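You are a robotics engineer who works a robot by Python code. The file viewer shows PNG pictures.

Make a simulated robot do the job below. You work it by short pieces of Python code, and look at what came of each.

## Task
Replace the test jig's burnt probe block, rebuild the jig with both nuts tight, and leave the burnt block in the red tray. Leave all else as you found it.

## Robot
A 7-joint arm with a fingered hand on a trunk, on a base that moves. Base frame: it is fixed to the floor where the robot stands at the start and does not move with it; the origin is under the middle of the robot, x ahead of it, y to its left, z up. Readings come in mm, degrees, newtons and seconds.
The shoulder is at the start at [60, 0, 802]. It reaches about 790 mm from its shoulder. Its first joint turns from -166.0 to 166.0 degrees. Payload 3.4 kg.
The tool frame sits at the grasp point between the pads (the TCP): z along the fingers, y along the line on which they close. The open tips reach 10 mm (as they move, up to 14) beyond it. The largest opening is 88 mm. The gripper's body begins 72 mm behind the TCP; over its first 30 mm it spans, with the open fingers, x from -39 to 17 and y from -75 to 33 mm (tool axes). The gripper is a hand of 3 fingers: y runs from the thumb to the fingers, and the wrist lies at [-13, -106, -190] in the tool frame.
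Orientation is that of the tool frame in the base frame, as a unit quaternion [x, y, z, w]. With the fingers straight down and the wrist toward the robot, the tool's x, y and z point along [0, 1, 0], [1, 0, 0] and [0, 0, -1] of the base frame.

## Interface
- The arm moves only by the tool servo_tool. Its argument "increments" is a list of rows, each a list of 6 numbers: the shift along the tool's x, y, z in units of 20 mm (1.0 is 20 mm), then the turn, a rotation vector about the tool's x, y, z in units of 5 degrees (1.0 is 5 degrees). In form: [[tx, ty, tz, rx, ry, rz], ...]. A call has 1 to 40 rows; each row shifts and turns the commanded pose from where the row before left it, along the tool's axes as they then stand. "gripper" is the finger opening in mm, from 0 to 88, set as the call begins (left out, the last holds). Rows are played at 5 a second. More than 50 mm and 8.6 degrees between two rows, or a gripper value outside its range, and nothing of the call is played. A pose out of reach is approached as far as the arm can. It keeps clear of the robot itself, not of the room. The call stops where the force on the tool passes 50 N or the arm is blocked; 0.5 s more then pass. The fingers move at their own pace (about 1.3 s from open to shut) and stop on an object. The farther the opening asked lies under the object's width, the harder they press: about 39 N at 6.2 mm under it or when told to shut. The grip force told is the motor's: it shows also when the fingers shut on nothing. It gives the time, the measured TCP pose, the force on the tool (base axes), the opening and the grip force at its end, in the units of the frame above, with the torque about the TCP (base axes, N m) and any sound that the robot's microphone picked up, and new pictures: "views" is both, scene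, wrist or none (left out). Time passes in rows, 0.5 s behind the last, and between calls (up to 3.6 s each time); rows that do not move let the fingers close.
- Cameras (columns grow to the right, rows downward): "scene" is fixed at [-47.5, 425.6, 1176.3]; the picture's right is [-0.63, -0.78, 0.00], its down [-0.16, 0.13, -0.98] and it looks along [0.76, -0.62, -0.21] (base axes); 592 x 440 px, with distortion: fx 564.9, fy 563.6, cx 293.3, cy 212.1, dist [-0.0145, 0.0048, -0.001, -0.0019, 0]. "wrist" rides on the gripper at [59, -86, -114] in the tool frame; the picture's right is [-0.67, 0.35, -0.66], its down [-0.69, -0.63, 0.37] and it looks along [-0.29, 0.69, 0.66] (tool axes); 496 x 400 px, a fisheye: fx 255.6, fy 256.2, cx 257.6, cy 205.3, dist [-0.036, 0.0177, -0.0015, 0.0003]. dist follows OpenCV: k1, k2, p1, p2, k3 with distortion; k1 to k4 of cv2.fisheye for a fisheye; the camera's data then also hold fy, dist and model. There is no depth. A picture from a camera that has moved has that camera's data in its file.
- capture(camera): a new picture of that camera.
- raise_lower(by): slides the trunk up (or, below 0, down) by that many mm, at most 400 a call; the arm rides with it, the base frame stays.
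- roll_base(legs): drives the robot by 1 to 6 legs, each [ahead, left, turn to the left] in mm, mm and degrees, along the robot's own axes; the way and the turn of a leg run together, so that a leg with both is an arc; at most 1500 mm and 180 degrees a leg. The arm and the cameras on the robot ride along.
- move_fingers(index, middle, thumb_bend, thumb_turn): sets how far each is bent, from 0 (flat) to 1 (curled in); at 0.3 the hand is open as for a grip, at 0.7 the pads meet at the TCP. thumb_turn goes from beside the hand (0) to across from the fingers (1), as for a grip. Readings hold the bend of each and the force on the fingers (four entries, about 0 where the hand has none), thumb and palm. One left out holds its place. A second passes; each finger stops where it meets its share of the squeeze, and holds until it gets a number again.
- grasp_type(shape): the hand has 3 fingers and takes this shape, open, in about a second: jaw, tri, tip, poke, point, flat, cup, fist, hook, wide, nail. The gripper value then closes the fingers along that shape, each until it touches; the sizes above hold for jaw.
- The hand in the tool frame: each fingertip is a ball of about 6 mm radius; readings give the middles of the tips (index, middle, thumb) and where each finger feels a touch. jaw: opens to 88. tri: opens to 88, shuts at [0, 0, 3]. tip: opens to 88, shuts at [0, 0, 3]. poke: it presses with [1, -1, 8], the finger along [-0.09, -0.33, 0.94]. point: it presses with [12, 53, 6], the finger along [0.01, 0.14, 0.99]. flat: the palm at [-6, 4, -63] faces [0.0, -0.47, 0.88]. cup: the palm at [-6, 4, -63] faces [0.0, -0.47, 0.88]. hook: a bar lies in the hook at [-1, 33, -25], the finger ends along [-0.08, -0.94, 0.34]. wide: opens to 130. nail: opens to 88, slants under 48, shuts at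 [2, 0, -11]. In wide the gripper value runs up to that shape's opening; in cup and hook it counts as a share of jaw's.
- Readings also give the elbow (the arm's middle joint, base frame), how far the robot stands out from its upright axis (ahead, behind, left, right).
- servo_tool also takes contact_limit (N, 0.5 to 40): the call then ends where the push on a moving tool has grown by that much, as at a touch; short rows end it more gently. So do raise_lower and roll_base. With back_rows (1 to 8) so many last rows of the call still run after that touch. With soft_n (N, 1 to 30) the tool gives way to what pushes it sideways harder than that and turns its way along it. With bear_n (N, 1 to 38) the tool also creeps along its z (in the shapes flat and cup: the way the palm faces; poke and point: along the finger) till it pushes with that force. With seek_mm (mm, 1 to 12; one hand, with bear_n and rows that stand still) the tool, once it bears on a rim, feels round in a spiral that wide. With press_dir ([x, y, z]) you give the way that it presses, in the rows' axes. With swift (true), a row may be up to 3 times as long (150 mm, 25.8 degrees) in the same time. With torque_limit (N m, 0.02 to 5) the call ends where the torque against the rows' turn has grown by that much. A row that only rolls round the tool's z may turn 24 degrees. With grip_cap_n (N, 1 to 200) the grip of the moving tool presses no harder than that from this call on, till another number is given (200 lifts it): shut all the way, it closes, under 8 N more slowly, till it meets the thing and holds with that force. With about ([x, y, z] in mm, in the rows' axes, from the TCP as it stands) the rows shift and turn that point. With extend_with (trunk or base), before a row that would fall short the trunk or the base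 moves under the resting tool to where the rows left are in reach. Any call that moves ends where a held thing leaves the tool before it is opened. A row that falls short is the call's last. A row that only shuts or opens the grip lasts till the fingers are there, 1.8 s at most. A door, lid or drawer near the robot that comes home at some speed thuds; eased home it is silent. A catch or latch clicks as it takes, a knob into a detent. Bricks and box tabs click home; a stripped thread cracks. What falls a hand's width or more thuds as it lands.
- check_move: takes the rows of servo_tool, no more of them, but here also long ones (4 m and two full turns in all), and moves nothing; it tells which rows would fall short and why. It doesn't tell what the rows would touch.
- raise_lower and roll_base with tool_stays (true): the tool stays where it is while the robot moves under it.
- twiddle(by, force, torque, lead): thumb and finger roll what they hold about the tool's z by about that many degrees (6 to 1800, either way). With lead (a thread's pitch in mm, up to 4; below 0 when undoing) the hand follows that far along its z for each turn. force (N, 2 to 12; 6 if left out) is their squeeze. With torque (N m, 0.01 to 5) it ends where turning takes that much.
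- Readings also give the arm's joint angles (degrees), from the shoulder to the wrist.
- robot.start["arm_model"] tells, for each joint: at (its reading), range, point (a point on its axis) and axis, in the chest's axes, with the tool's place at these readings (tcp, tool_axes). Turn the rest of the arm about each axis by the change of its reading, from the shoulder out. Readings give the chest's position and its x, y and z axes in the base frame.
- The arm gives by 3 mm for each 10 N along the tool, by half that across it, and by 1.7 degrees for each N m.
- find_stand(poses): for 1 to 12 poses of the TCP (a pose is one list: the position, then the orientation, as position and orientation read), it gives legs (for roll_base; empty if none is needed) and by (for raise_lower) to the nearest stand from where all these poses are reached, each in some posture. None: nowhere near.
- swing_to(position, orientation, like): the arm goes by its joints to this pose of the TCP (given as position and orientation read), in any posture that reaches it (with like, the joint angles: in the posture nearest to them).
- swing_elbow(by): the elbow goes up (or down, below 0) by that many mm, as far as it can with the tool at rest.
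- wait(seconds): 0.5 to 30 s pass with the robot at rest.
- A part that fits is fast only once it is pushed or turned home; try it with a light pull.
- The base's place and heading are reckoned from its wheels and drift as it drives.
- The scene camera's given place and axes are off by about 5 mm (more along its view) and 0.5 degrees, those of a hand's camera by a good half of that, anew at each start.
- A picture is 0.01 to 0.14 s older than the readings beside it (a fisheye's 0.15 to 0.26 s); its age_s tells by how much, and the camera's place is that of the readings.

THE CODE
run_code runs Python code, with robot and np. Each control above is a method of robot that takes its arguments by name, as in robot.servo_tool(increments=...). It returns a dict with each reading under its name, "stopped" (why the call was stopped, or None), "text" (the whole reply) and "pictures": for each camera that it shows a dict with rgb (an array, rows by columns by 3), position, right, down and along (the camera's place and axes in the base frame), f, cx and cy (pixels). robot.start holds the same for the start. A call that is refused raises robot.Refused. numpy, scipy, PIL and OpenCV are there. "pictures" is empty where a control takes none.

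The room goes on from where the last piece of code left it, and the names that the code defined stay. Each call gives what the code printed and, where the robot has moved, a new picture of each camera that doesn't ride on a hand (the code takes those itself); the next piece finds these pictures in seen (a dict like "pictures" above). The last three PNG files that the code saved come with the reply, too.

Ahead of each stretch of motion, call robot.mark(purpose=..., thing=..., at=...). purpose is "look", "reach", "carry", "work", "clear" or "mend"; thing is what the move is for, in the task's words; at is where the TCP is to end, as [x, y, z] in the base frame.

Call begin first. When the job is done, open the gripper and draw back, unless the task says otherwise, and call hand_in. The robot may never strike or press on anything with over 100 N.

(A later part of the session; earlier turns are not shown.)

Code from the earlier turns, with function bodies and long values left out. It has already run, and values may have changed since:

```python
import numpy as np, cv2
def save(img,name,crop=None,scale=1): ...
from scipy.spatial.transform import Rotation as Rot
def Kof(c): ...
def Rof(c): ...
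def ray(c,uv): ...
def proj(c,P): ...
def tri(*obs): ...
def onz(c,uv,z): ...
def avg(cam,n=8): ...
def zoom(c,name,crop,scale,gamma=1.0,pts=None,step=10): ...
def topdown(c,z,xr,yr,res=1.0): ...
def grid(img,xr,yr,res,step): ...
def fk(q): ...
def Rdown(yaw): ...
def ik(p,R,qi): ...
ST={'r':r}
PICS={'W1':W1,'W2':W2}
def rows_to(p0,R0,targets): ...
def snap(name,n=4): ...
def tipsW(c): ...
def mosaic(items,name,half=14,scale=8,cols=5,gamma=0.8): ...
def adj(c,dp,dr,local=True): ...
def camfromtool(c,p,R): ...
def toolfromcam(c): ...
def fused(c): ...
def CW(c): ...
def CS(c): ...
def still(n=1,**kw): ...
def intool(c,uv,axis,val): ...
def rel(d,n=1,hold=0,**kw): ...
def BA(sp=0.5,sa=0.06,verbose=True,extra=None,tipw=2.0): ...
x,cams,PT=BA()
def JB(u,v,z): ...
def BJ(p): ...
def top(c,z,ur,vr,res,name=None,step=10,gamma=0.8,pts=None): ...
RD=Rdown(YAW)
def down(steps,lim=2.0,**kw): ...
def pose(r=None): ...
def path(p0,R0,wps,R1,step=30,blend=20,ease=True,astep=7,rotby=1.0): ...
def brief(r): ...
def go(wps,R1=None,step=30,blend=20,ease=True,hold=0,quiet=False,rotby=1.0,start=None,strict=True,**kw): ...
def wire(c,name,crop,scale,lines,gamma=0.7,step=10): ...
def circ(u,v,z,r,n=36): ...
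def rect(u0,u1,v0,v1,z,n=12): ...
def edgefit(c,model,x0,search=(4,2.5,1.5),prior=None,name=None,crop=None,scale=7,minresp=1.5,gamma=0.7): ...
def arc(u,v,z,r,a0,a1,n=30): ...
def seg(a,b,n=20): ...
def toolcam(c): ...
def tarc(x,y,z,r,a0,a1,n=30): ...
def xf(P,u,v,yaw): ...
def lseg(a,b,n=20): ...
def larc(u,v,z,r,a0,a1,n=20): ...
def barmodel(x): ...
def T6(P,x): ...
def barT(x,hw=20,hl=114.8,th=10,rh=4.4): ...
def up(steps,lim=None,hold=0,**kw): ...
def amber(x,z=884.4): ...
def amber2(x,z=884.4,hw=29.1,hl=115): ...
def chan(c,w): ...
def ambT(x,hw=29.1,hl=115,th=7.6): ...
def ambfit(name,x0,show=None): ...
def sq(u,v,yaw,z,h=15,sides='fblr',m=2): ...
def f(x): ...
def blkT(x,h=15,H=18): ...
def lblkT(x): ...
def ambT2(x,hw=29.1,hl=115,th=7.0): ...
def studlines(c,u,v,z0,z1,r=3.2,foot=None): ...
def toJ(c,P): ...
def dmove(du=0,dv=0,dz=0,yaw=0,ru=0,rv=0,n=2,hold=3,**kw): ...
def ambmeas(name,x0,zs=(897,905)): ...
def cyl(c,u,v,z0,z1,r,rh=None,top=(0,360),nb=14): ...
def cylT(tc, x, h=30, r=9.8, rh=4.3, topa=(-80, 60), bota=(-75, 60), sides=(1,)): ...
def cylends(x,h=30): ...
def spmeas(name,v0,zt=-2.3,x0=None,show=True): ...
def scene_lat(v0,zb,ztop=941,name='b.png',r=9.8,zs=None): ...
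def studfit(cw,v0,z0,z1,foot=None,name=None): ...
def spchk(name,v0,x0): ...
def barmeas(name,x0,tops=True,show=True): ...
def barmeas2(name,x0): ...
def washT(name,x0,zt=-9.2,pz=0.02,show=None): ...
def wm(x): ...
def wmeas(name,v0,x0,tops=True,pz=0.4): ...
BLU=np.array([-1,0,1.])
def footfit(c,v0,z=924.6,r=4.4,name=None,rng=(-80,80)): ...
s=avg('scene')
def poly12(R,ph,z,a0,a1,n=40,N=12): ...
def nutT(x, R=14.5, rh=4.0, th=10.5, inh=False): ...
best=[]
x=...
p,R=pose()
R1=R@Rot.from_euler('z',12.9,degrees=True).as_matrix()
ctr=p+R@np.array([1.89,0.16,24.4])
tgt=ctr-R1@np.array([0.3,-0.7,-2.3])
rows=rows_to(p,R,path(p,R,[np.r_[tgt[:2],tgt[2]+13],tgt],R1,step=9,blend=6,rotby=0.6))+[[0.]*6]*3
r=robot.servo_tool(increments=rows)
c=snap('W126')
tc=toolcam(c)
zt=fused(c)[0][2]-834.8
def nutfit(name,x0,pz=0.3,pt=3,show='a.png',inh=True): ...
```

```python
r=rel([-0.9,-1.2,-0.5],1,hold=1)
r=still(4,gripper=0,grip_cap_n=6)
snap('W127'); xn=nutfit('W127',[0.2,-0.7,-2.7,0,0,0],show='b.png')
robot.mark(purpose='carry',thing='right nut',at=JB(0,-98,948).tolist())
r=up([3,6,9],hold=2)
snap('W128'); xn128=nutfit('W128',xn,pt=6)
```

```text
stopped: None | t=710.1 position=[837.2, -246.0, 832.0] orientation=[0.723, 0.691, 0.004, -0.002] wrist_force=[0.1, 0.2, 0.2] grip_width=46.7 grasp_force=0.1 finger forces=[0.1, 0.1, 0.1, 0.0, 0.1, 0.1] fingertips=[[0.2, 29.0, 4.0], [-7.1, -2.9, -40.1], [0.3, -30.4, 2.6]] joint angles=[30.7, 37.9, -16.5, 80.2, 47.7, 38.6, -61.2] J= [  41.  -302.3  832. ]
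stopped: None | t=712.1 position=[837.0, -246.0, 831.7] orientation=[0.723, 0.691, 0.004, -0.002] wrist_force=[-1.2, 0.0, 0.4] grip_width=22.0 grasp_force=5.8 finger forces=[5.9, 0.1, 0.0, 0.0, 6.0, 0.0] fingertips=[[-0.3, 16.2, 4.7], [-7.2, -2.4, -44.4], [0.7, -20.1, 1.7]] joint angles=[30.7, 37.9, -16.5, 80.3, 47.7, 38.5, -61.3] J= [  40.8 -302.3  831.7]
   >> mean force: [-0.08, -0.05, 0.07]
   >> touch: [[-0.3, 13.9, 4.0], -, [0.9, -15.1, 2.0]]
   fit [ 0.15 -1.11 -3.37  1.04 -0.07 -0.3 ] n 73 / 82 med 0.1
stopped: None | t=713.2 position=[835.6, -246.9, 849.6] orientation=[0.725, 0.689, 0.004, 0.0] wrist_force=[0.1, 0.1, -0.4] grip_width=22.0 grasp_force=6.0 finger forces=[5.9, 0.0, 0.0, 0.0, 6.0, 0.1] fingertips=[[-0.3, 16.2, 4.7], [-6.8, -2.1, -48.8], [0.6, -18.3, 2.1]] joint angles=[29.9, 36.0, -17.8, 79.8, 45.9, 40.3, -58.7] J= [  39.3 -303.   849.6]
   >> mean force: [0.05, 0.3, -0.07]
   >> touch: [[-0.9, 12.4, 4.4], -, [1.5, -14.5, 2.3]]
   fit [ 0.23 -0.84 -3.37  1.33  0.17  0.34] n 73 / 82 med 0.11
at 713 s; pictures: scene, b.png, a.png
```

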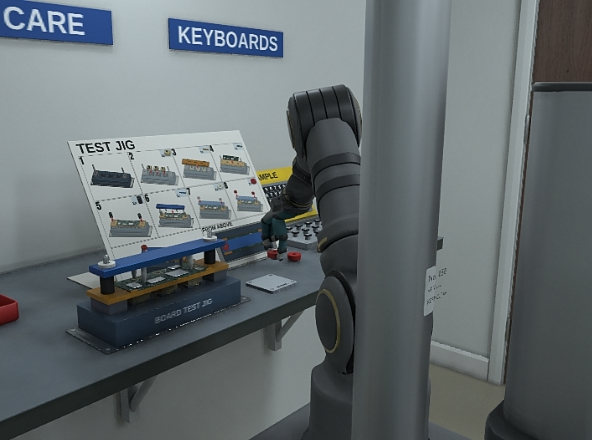

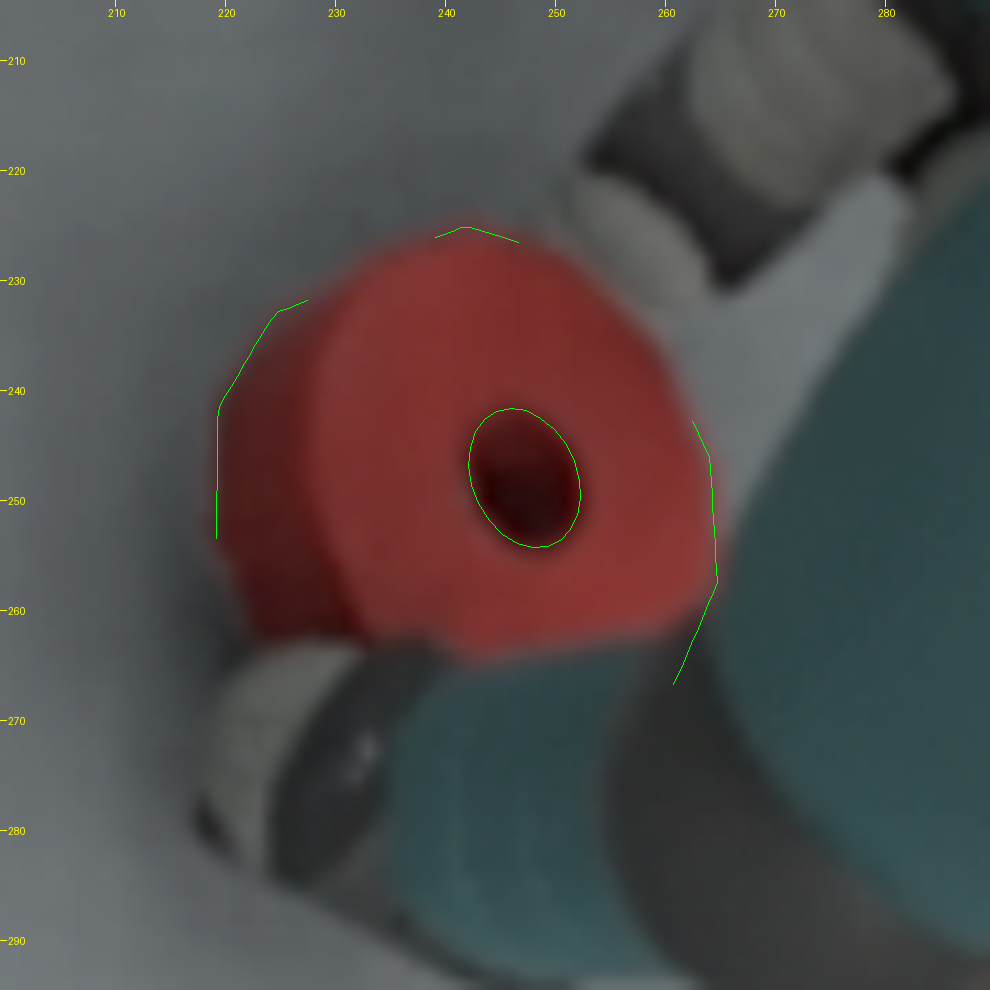

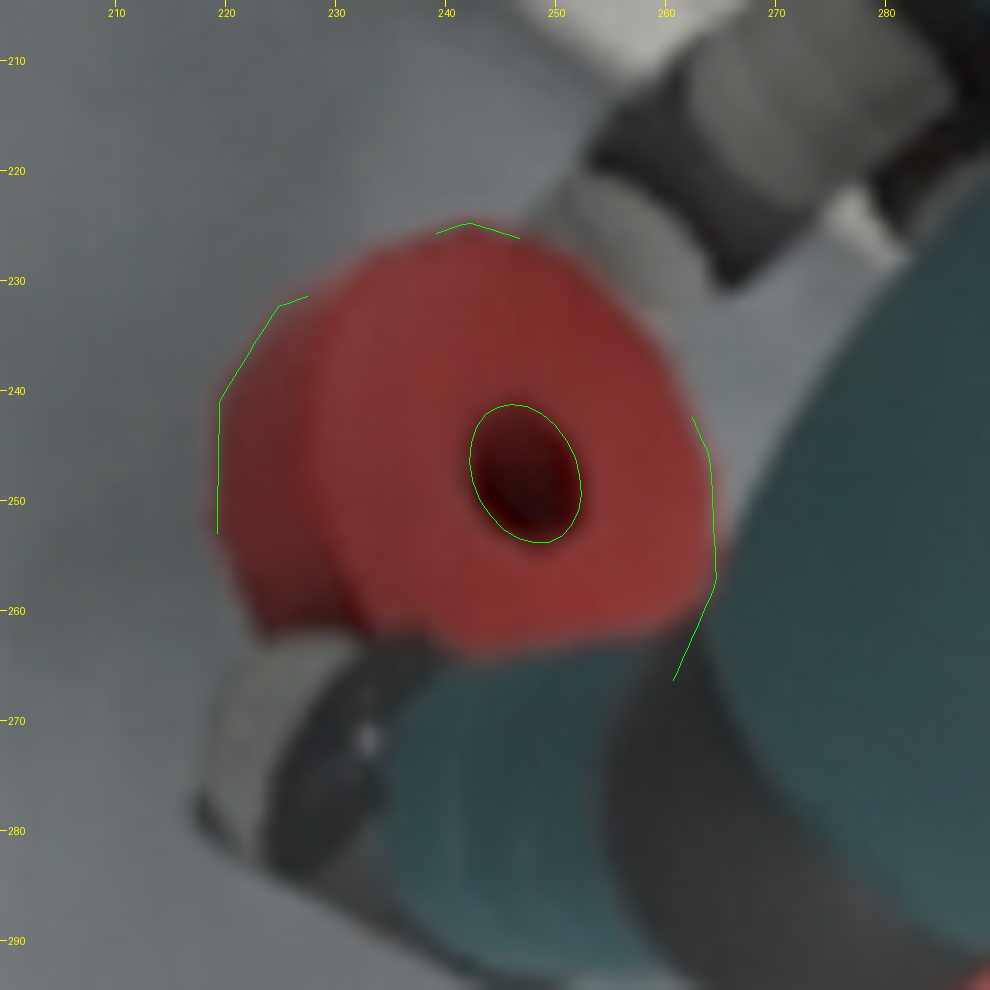

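```python
r=go([JB(38,-298,905),JB(25,-220,990),JB(1.0,-98.0,992),JB(1.0,-98.0,974)],RD,step=24,blend=35,hold=5)
def nmeas(name,v0,x0,tops=True,pz=0.05):
    snap(name); x=nutfit(name,x0,pz=pz,pt=4,show=None); c=PICS[name]; cw=CW(c); p,R=fused(c)
    E=toJ(c,T6(np.array([[0,0,0],[0,0,15.]]),np.r_[x[:5],0])); L=[P@R.T+p for P in nutT(x,14.3,4.02,9.4,True)]
    print('nut',E.tolist(),'TCP',BJ(p)); t=None
    if tops:
        t=edgefit(cw,lambda x:[arc(x[0],x[1],943,x[2],0,360)],[0,v0,3.0],search=(4,2.5,1.5,1)); L.append(arc(t[0],t[1],943,t[2],0,360))
        print('nut bottom-stud',(E[1,:2]-t[:2]).round(2),'gap',round(E[1,2]-943,1))
    wire(cw,'a.png',(180,210,280,295),11,L); return x,E,t
xn129,E,t129=nmeas('W129',-98,xn128)
s=avg('scene'); zoom(s,'b.png',(185,200,235,250),18,0.8)
```

```text
stopped: None | t=717.5 position=[762.0, -50.8, 972.0] orientation=[0.64, 0.768, -0.002, 0.0] wrist_force=[0.3, -0.3, -0.1] grip_width=23.6 grasp_force=5.9 finger forces=[5.8, 0.0, 0.1, 0.1, 5.8, 0.0] fingertips=[[1.0, 14.6, 3.0], [-6.8, -2.1, -48.8], [-0.1, -19.6, 2.2]] joint angles=[8.6, -1.1, -15.2, 105.0, 21.2, 44.0, -36.4] J= [  0.9 -97.  972. ]
   >> mean force: [-0.06, 0.26, -0.15]
   >> touch: [[0.2, 11.8, 2.9], -, [-0.3, -15.0, 2.1]]
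   err [-0.9  0.1 -1.1] ang [-0.15  0.13  0.33] J [  0.2 -97.8 972.9]
   fit [ 0.39 -1.63 -3.38 -0.08  0.99  2.73] n 76 / 82 med 0.17
nut [[-1.46, -97.41, 976.28], [-1.48, -97.18, 961.28]] TCP [  0.2 -97.8 972.9]
   fit [ -1.31 -97.78   2.7 ] n 24 / 30 med 0.17
nut bottom-stud [-0.17  0.6 ] gap 18.3
at 718 s; pictures: scene, a.png, b.png
```

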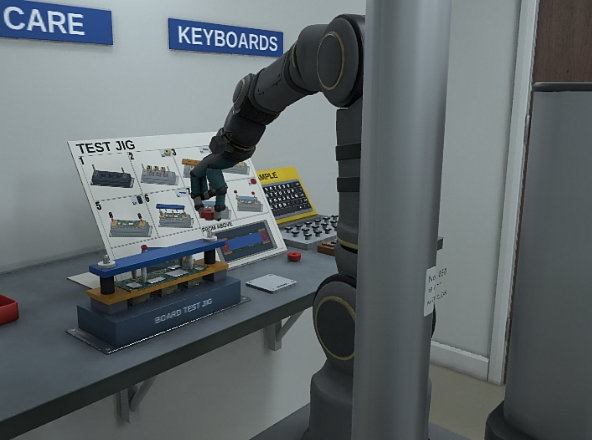

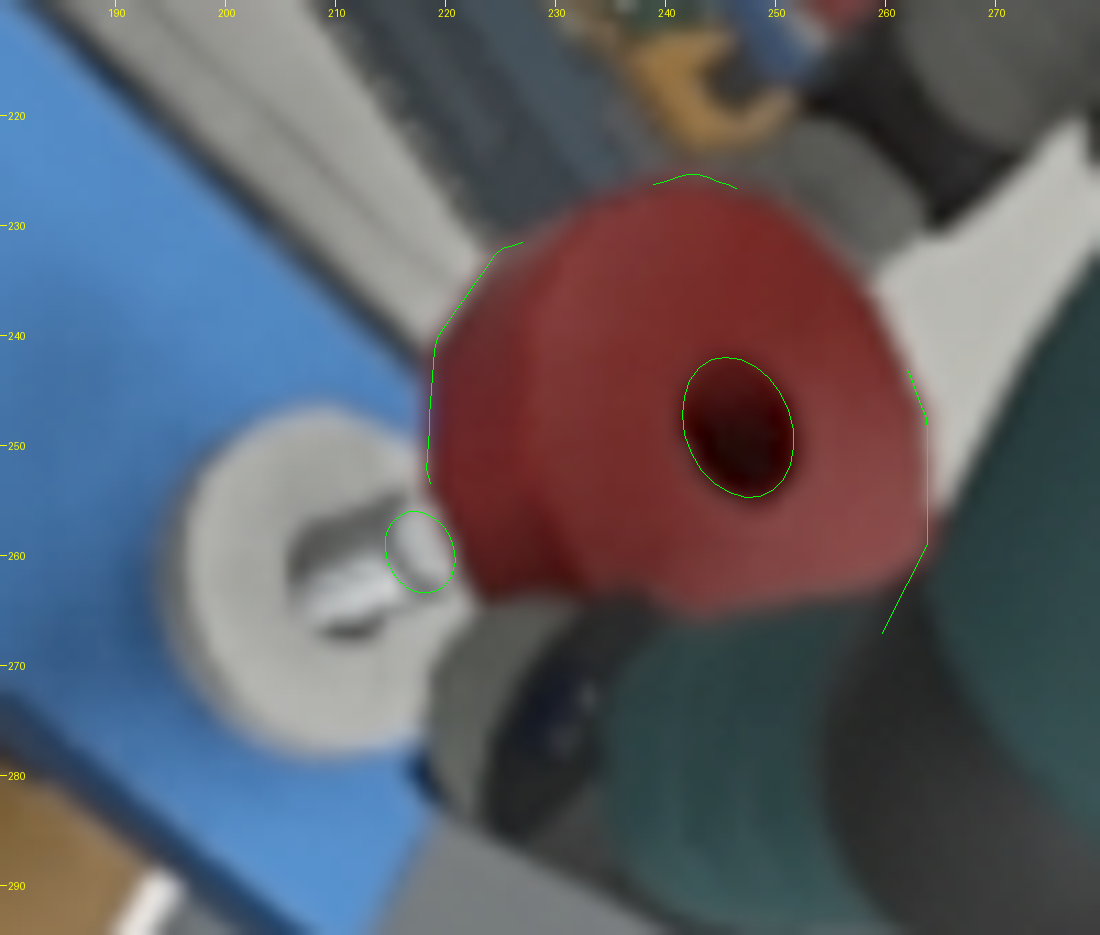

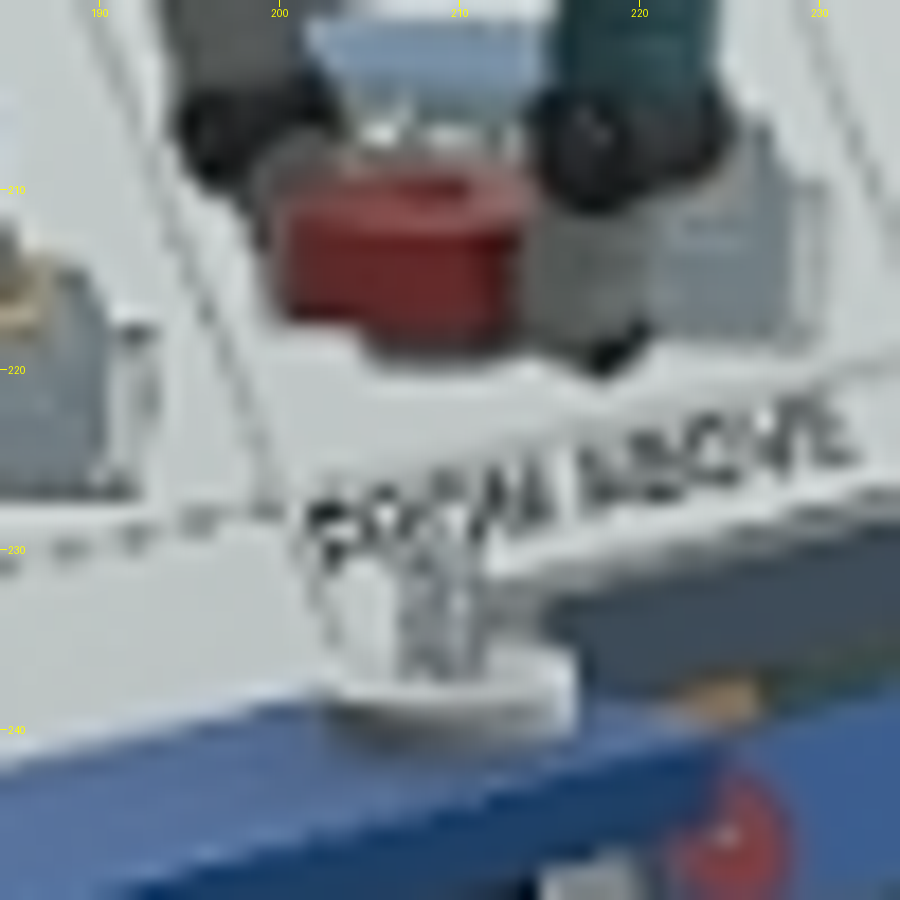

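```python
def washJ(c,v0,name=None,top=(40,250)):
    cw=CW(c)
    return edgefit(chan(cw,BLU),lambda x:[arc(x[0],x[1],924.6,11.9,105,195,24),arc(x[0],x[1],929.6,11.9,30,65,10),arc(x[0],x[1],929.6,11.9,225,240,6)][:top],[0,v0],search=(3,2,1.5,1),name=name)
c=PICS['W129']; cw=CW(c)
w129=washJ(c,-97.8,name='b.png',top=3)
t=edgefit(cw,lambda x:[arc(x[0],x[1],943,3.0,60,230,20)]+studlines(cw,x[0],x[1],932,939,3.7),[-0.3,-97.6],search=(1.2,1),name='a.png')
h=edgefit(cw,lambda x:[arc(x[0],x[1],929.6,4.25,70,230,20)],[w129[0],w129[1]],search=(1.5,1),name='c.png')
print(E, t, w129, h)
```

```text
fit [  0.79 -98.79] n 40 / 40 med 0.1
   fit [  0.6 -98.2] n 44 / 48 med 0.17
   fit [  0.4  -98.84] n 15 / 20 med 0.08
[[ -1.46 -97.41 976.28]
 [ -1.48 -97.18 961.28]] [  0.60092259 -98.19939774] [  0.78790627 -98.79124574] [  0.39959292 -98.8399611 ]
at 718 s; pictures: b.png, a.png, c.png
```

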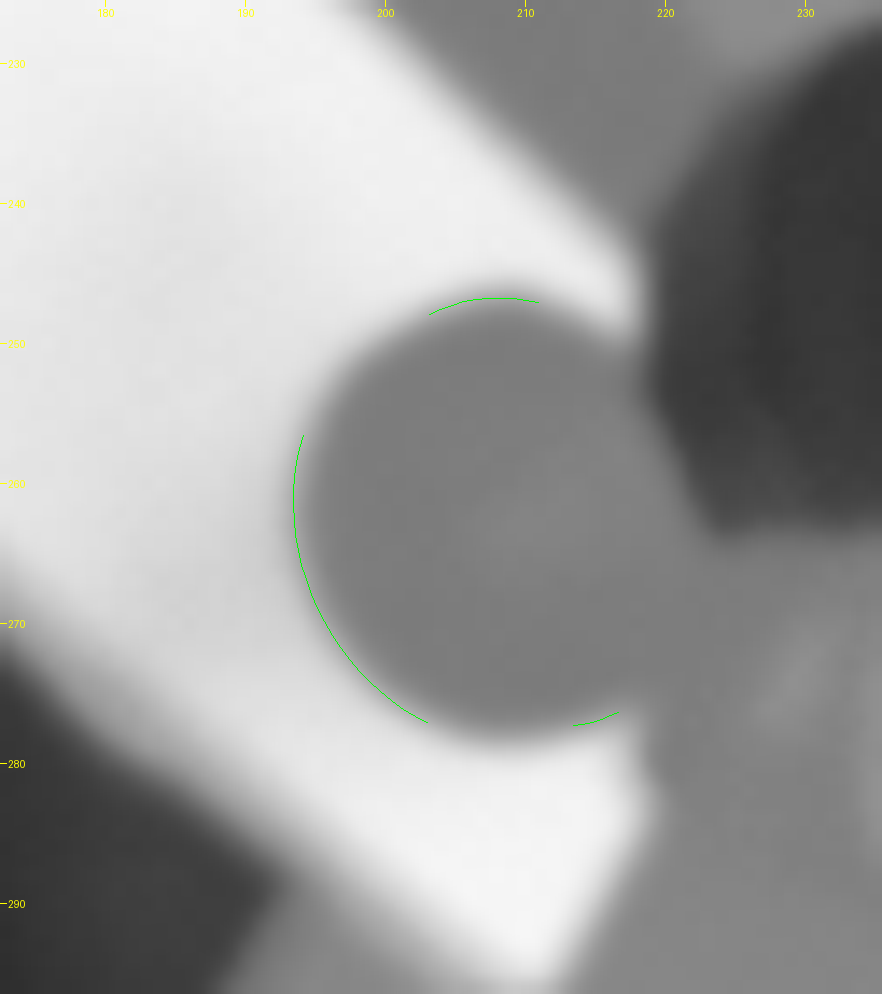

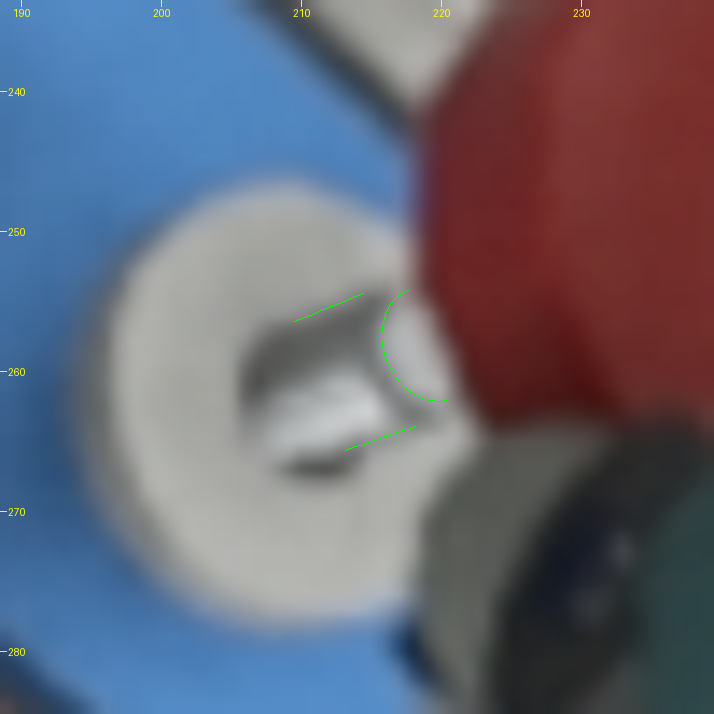

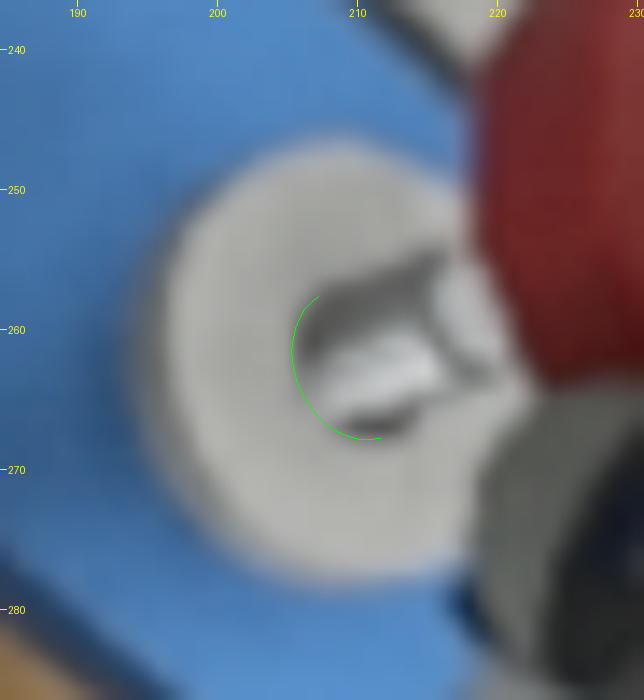

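```python
dmove(1.6,-0.8,-15,n=4,hold=3)
xn130,E,_=nmeas('W130',-98,xn129,tops=False)
c=PICS['W130']; cw=CW(c)
w130=edgefit(chan(cw,BLU),lambda x:[arc(x[0],x[1],924.6,11.9,105,190,24),arc(x[0],x[1],929.6,11.9,50,65,4)],[0.5,-98.5],search=(3,2,1.5,1),name='c.png')
st=np.array([0.6,-98.2])+w130-w129; print('stud',st,'nut bottom-stud',E[1,:2]-st)
s=avg('scene'); PICS['S130']=s; cs=CS(s)
p,R=fused(c)
wire(cs,'b.png',(190,208,230,248),22,[T6(P,np.r_[xn130[:5],0])@R.T+p for P in [poly12(14.3,xn130[5],0,0,360,60),poly12(14.3,xn130[5],9.4,0,360,60),tarc(0,0,15,7,0,360)]]+[arc(0,-98,943,3,0,360),arc(0,-98,929.6,11.9,0,360)])
```

```text
stopped: None | t=719.0 position=[761.7, -50.2, 957.2] orientation=[0.641, 0.768, -0.002, -0.001] wrist_force=[0.8, -0.2, -0.6] grip_width=23.9 grasp_force=6.4 finger forces=[6.1, 0.0, 0.1, 0.0, 6.2, 0.1] fingertips=[[1.0, 14.6, 3.0], [-6.8, -2.1, -48.8], [1.6, -20.3, 2.4]] joint angles=[8.6, -0.3, -15.2, 106.9, 22.4, 41.6, -37.8] J= [  0.7 -96.4 957.2]
   >> mean force: [0.02, -0.3, -0.18]
   >> touch: [[-0.2, 12.6, 3.0], -, [2.2, -15.8, 2.3]]
   fit [ 0.94 -1.49 -3.4   0.38  1.1   2.51] n 74 / 82 med 0.18
nut [[-0.05, -95.99, 960.78], [-0.23, -95.73, 945.78]] TCP [  1.4 -96.9 957.4]
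   fit [ -0.42 -98.39] n 28 / 28 med 0.1
stud [ -0.6094034  -97.79471549] nut bottom-stud [0.3794034  2.06471549]
at 719 s; pictures: scene, a.png, c.png, b.png
```

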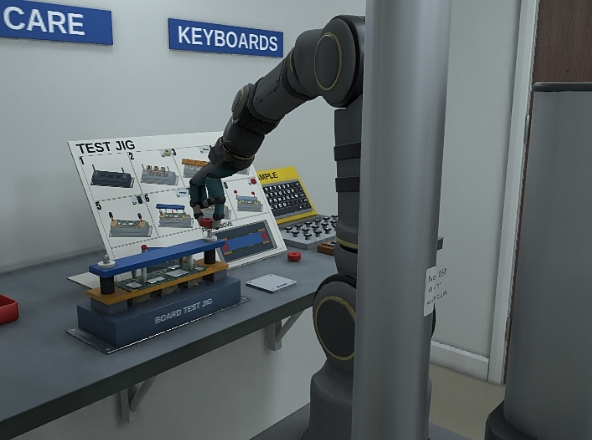

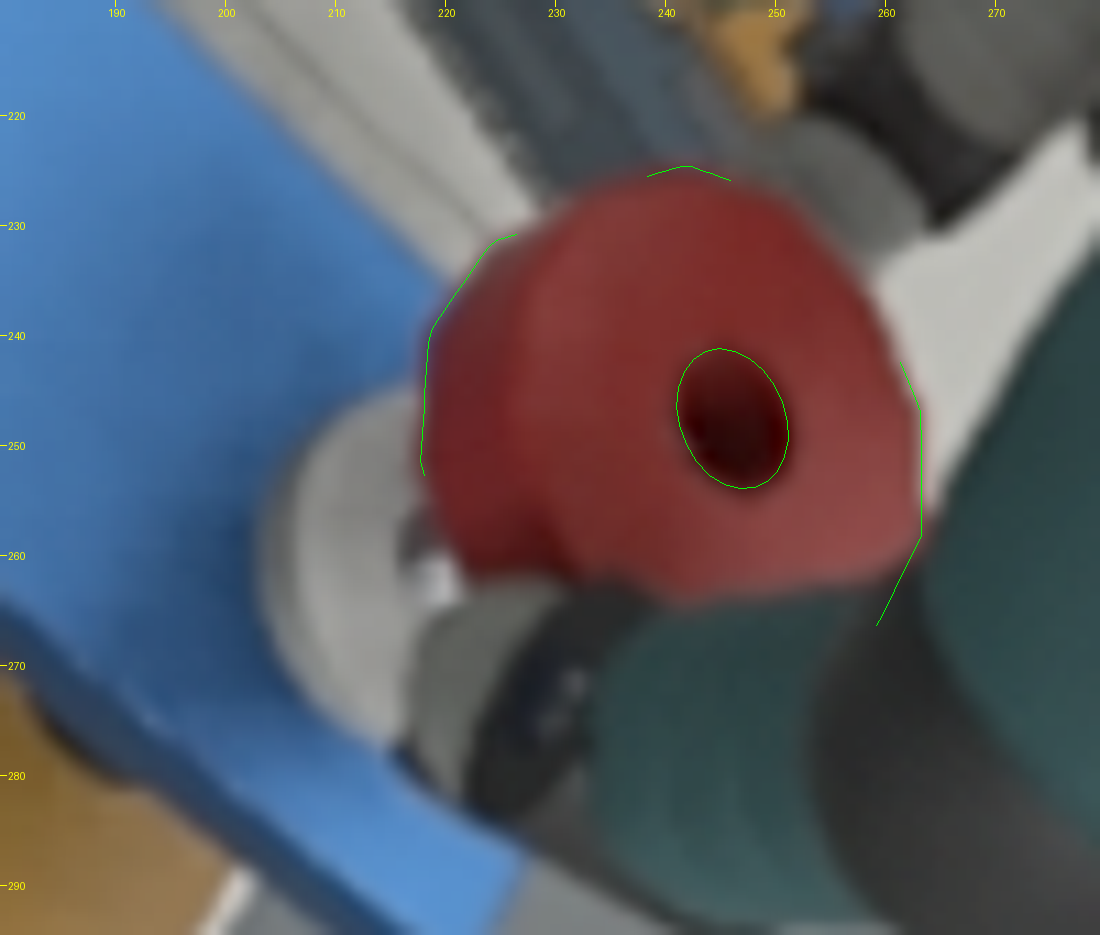

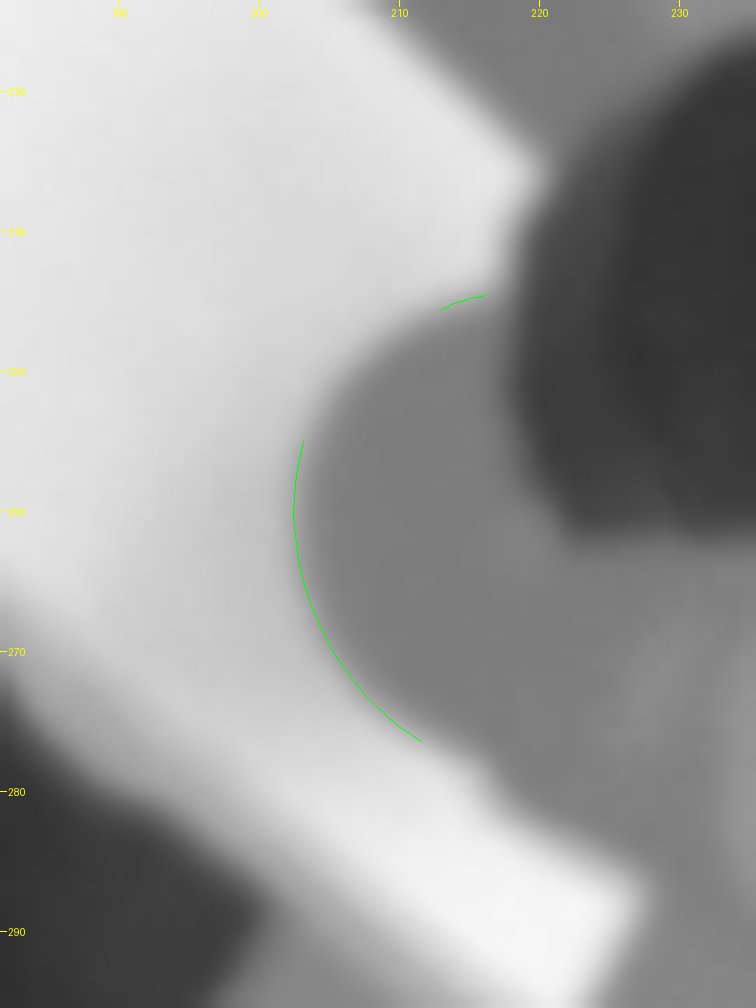

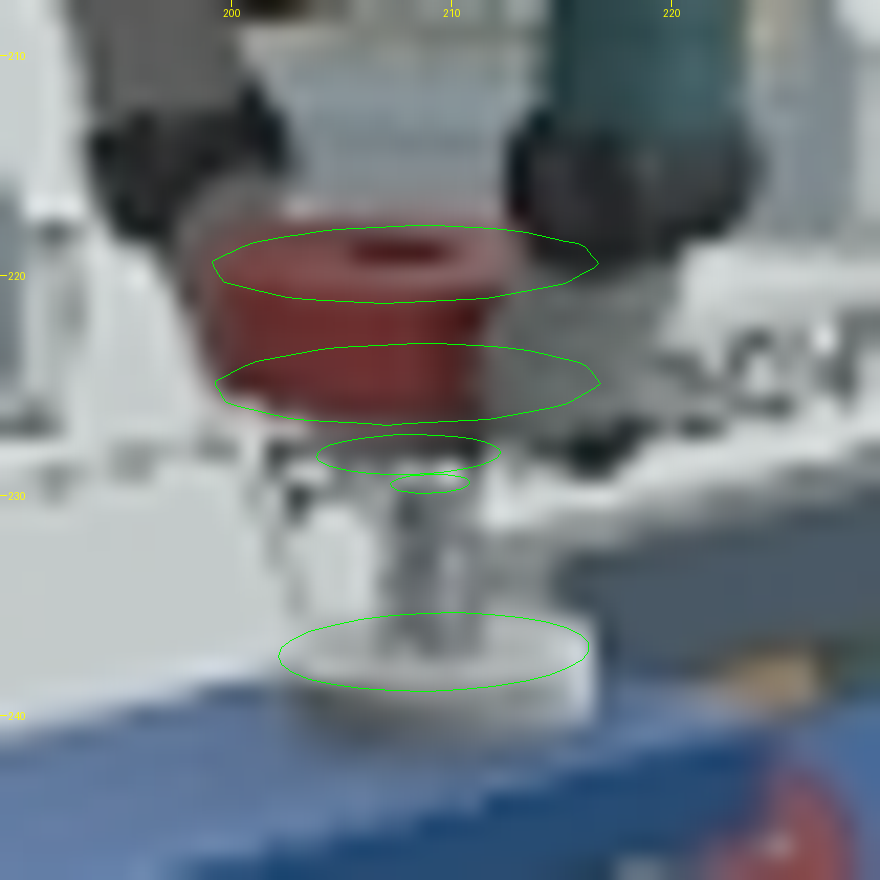

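```python
dmove(-0.1,-2.0,-0.8,n=1,hold=3)
def nchk(name,v0,x0,t0,w0,crop):
    x,E,_=nmeas(name,v0,x0,tops=False); c=PICS[name]; cw=CW(c)
    w=edgefit(chan(cw,BLU),lambda x:[arc(x[0],x[1],924.6,11.9,105,190,24),arc(x[0],x[1],929.6,11.9,52,65,4)],w0,search=(3,2,1.5,1))
    st=np.array(t0)+w-w0; print('stud',st,'nut bottom-stud',(E[1,:2]-st).round(2))
    s=avg('scene'); cs=CS(s); p,R=fused(c)
    wire(cs,'b.png',crop,22,[arc(0,v0,E[0,2],14.5,0,360),arc(0,v0,E[0,2],4,0,360),arc(0,v0,943,3,0,360),arc(0,v0,929.6,11.9,0,360)])
    return x
xn131=nchk('W131',-98,xn130,[0.6,-98.2],w129,(190,208,230,248))
```

```text
stopped: None | t=719.9 position=[763.5, -53.0, 957.4] orientation=[0.64, 0.768, -0.002, -0.001] wrist_force=[-0.4, 0.3, 0.3] grip_width=23.8 grasp_force=6.0 finger forces=[6.1, 0.0, 0.1, 0.0, 6.1, 0.1] fingertips=[[1.0, 14.6, 3.0], [-6.8, -2.1, -48.8], [1.6, -20.3, 2.4]] joint angles=[8.8, 0.1, -15.4, 106.6, 22.8, 41.7, -38.4] J= [  2.  -99.5 957.4]
   >> mean force: [0.09, 0.05, -0.26]
   >> touch: [[-0.1, 12.4, 2.8], -, [1.2, -15.8, 1.1]]
   fit [ 0.83 -1.45 -3.41  0.41  1.33  2.45] n 75 / 82 med 0.11
nut [[0.92, -98.64, 960.73], [0.75, -98.32, 945.73]] TCP [  2.4 -99.5 957.3]
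   fit [  0.42 -98.87] n 28 / 28 med 0.11
stud [  0.23670963 -98.27985375] nut bottom-stud [ 0.51 -0.04]
at 720 s; pictures: scene, a.png, b.png
```

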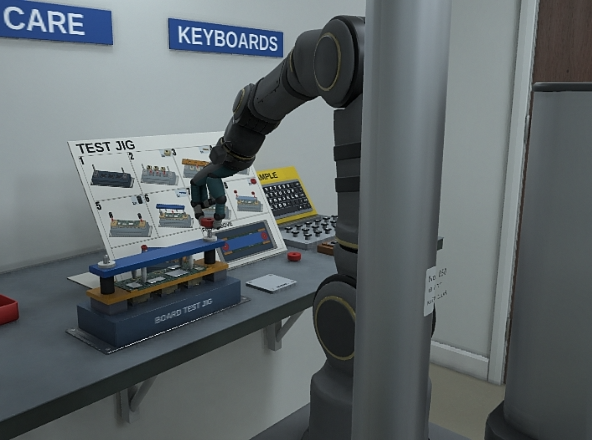

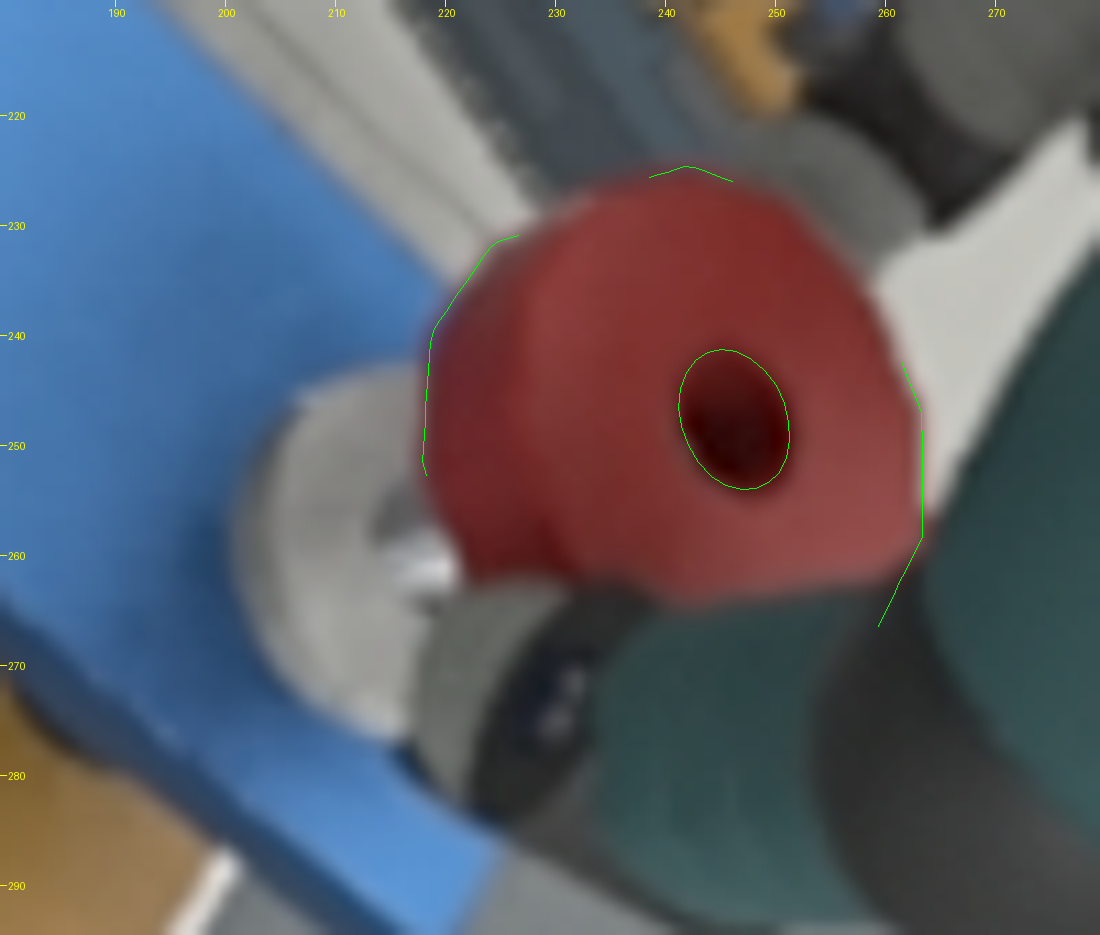

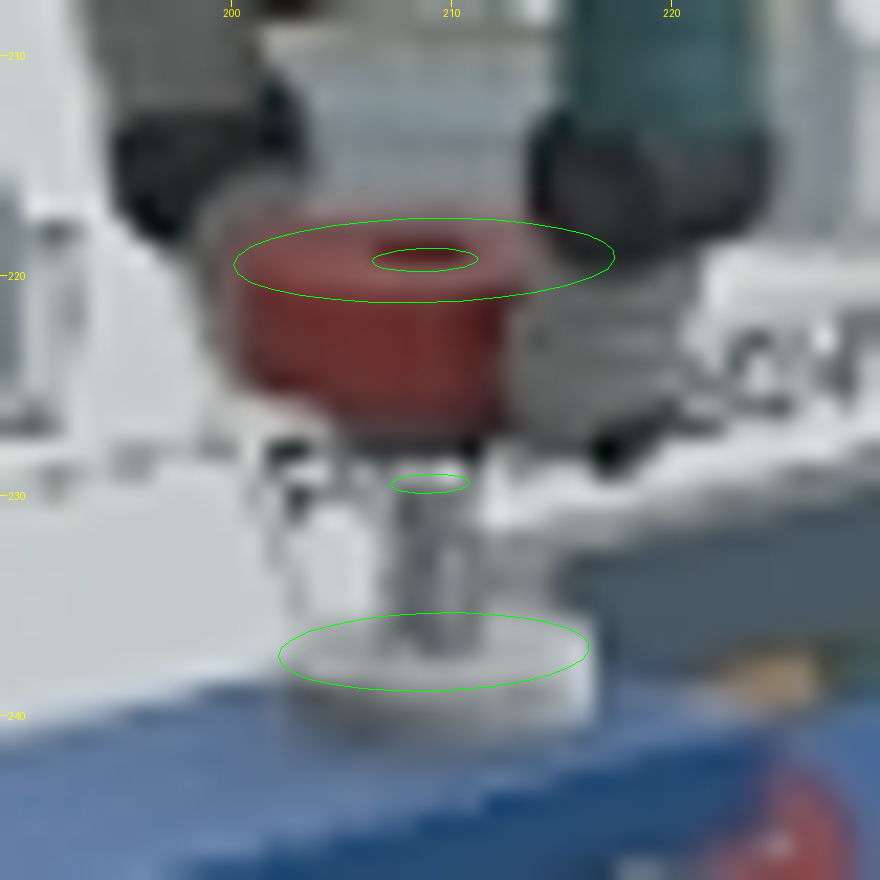

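```python
r=dmove(-0.2,0,-13,n=13,hold=2,contact_limit=2.5)
r=robot.wait(seconds=0.5); ST['r']=r; brief(r); print(r.get('wrist_torque'))
xn132,E,_=nmeas('W132',-98,xn131,tops=False,pz=0.4)
s=avg('scene'); cs=CS(s)
wire(cs,'b.png',(190,208,230,248),22,[arc(0,-98,E[0,2],14.5,0,360),arc(0,-98,929.6,11.9,0,360)])
```

```text
stopped: stopped in row 15: the force on the tool changed by as much as was asked; the commanded pose now lies on the row's line, as far along as the tool got | t=723.4 position=[763.3, -51.4, 944.6] orientation=[0.64, 0.768, -0.002, -0.001] wrist_force=[-0.4, 0.6, 1.5] grip_width=21.4 grasp_force=6.1 finger forces=[6.1, 0.0, 0.0, 0.0, 6.4, 0.0] fingertips=[[1.3, 15.9, 3.2], [-6.8, -2.1, -48.8], [1.8, -19.9, 3.1]] joint angles=[8.9, 0.6, -15.4, 108.2, 24.1, 39.8, -39.9] J= [  2.1 -97.8 944.6]
   >> mean force: [-1.15, 0.77, 1.27]
   >> touch: [[0.1, 11.8, 3.2], -, [0.5, -15.5, 2.5]]
stopped: None | t=723.9 position=[763.3, -51.4, 944.6] orientation=[0.64, 0.768, -0.002, -0.001] wrist_force=[-1.2, 1.4, 0.0] grip_width=21.4 grasp_force=6.1 finger forces=[6.1, 0.1, 0.0, 0.0, 6.6, 0.0] fingertips=[[1.3, 15.9, 3.2], [-6.8, -2.1, -48.8], [1.8, -19.9, 3.1]] joint angles=[8.9, 0.6, -15.4, 108.2, 24.1, 39.8, -40.0] J= [  2.1 -97.8 944.6]
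   >> mean force: [-0.53, 1.56, 0.83]
   >> touch: [[0.4, 11.6, 3.3], -, [1.2, -16.0, 2.7]]
[-0.01, 0.02, 0.02]
   fit [ 1.49 -2.49 -4.61  0.9   1.07  1.98] n 72 / 82 med 0.12
nut [[0.17, -97.66, 949.8], [-0.13, -97.4, 934.81]] TCP [  2.6 -99.1 945.2]
at 724 s; pictures: scene, a.png, b.png
```

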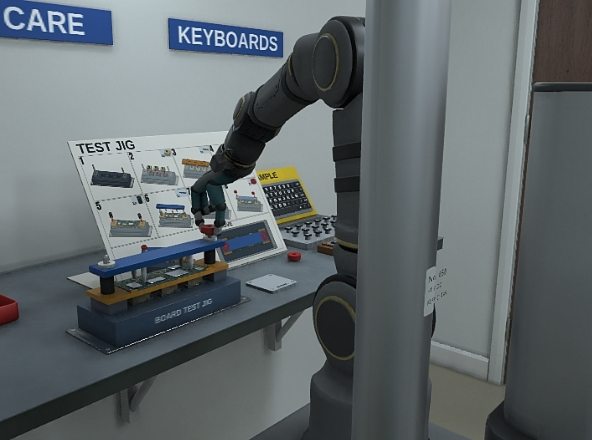

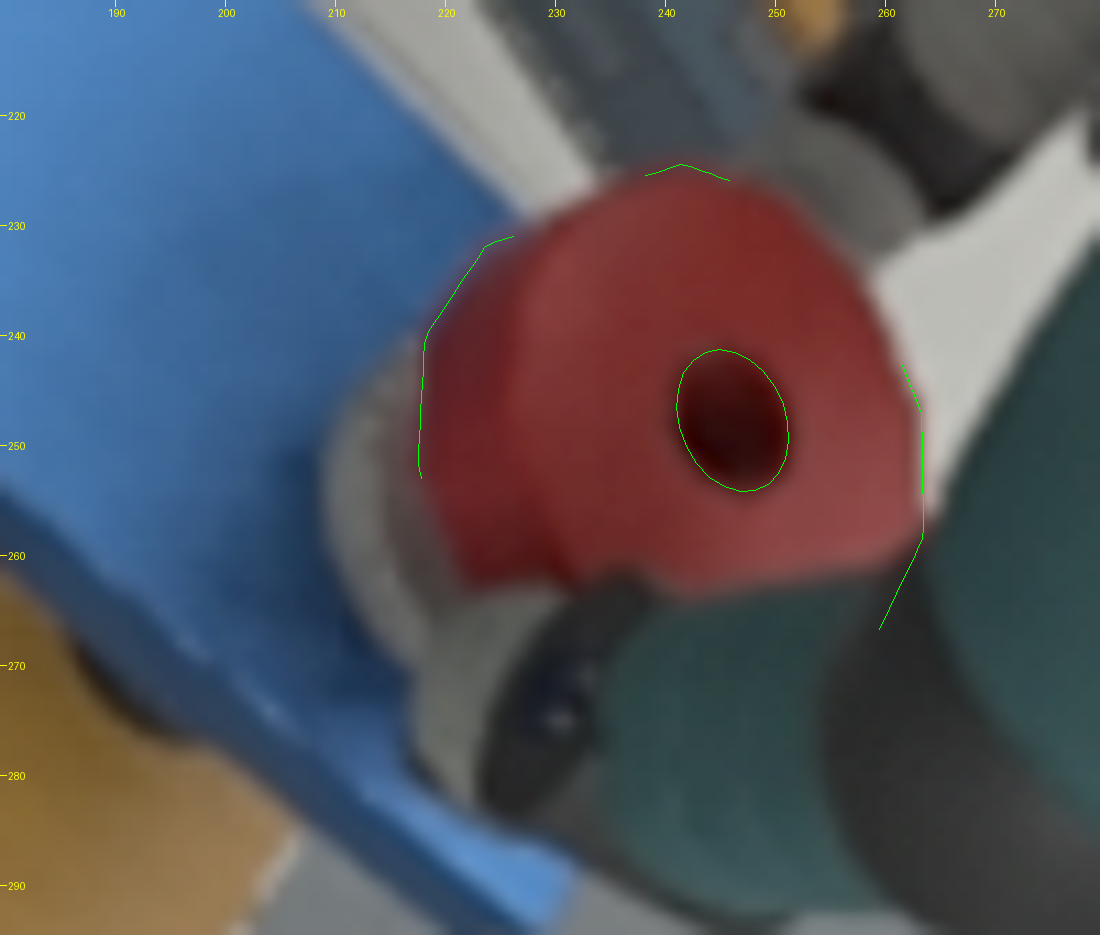

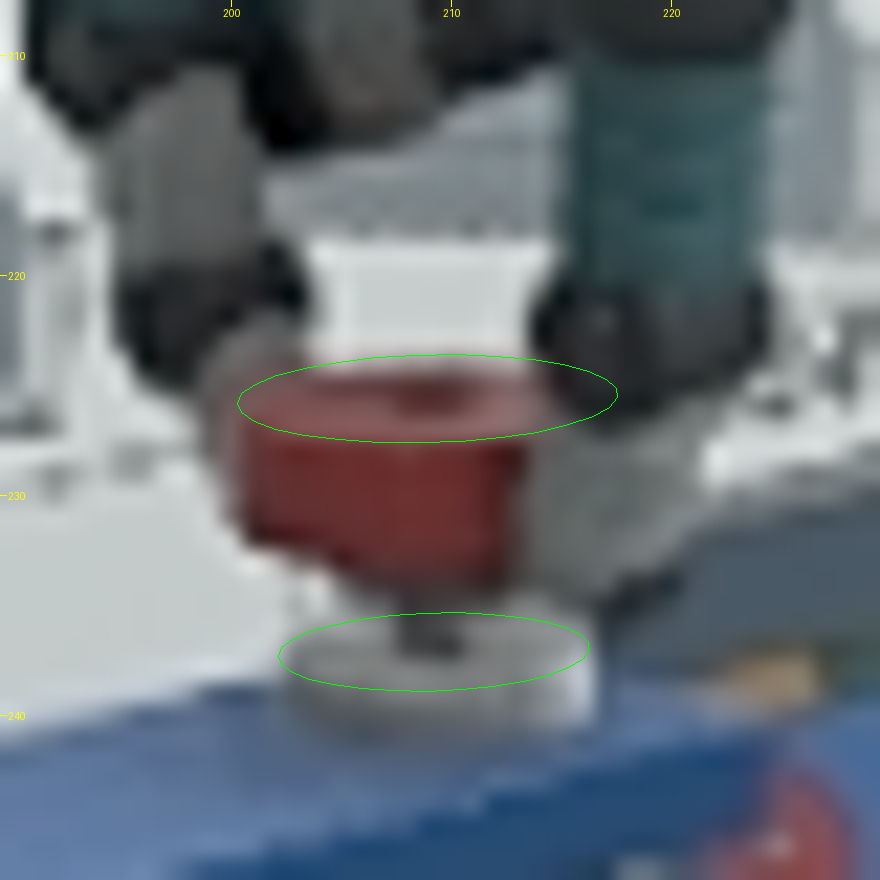

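```python
robot.mark(purpose='work',thing='right nut',at=JB(0.8,-98,940).tolist())
r=rel([0.9,-0.8,0.3],1,hold=1)
r=robot.twiddle(by=1800,force=7,lead=1.45,torque=0.12); ST['r']=r; print(r['text'])
c=snap('W133'); zoom(c,'a.png',(150,150,350,350),5,0.7)
p,R=fused(c); print(BJ(p),np.degrees(Rot.from_matrix(R@RD.T).as_rotvec()).round(1))
s=avg('scene'); cs=CS(s)
wire(cs,'b.png',(190,208,230,248),22,[arc(0,-98,944.7,14.5,0,360),arc(0,-98,929.6,11.9,0,360)])
```

```text
stopped: None | t=724.3 position=[763.1, -51.1, 944.6] orientation=[0.641, 0.768, -0.002, 0.0] wrist_force=[0.6, 1.4, 0.7] grip_width=21.4 grasp_force=6.2 finger forces=[6.7, 0.0, 0.0, 0.0, 5.8, 0.1] fingertips=[[1.3, 15.9, 3.2], [-6.8, -2.1, -48.8], [-1.1, -20.2, 2.6]] joint angles=[8.8, 0.4, -15.4, 108.4, 23.9, 39.7, -39.8] J= [  2.  -97.5 944.6]
   >> touch: [[-0.3, 12.2, 2.9], -, [1.4, -15.3, 2.7]]
t: 783.6
position: [763.8, -51.7, 941.8]
orientation: [0.64, 0.768, -0.002, 0.0]
wrist_force: [-0.2, -0.2, -0.5]
wrist_torque: [-0.01, 0.0, 0.03]
grip_width: 31.2
grasp_force: 0.1
shape: tip
bend: [0.56, 0.96, 0.56, 1.0]
finger forces: [0.0, 0.0, 0.1, 0.1, 0.0, 0.0]
fingertips: [[-1.3, 20.6, 3.6], [-7.0, -2.2, -42.9], [0.9, -23.8, 3.4]]
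joint angles: [8.8, 0.6, -15.4, 109.1, 24.4, 39.0, -40.3]
elbow: [368.4, -1.6, 1202.9]
trunk travel left (down, up): [-417.0, 173.0]
robot x, y, heading: [274.2, -1.7, 9.2]
stands out: [517.0, 271.0, 260.0, 253.0]
chest position: [272.2, -3.4, 944.5]
chest axes: [[0.9878, 0.156, 0.0004], [-0.156, 0.9878, -0.0003], [-0.0005, 0.0003, 1.0]]
fingers rolled: 1106.0
strokes: 30
[  2.  -98.8 941.6] [-0.2  0.2  0.3]
at 784 s; pictures: scene, a.png, b.png
```

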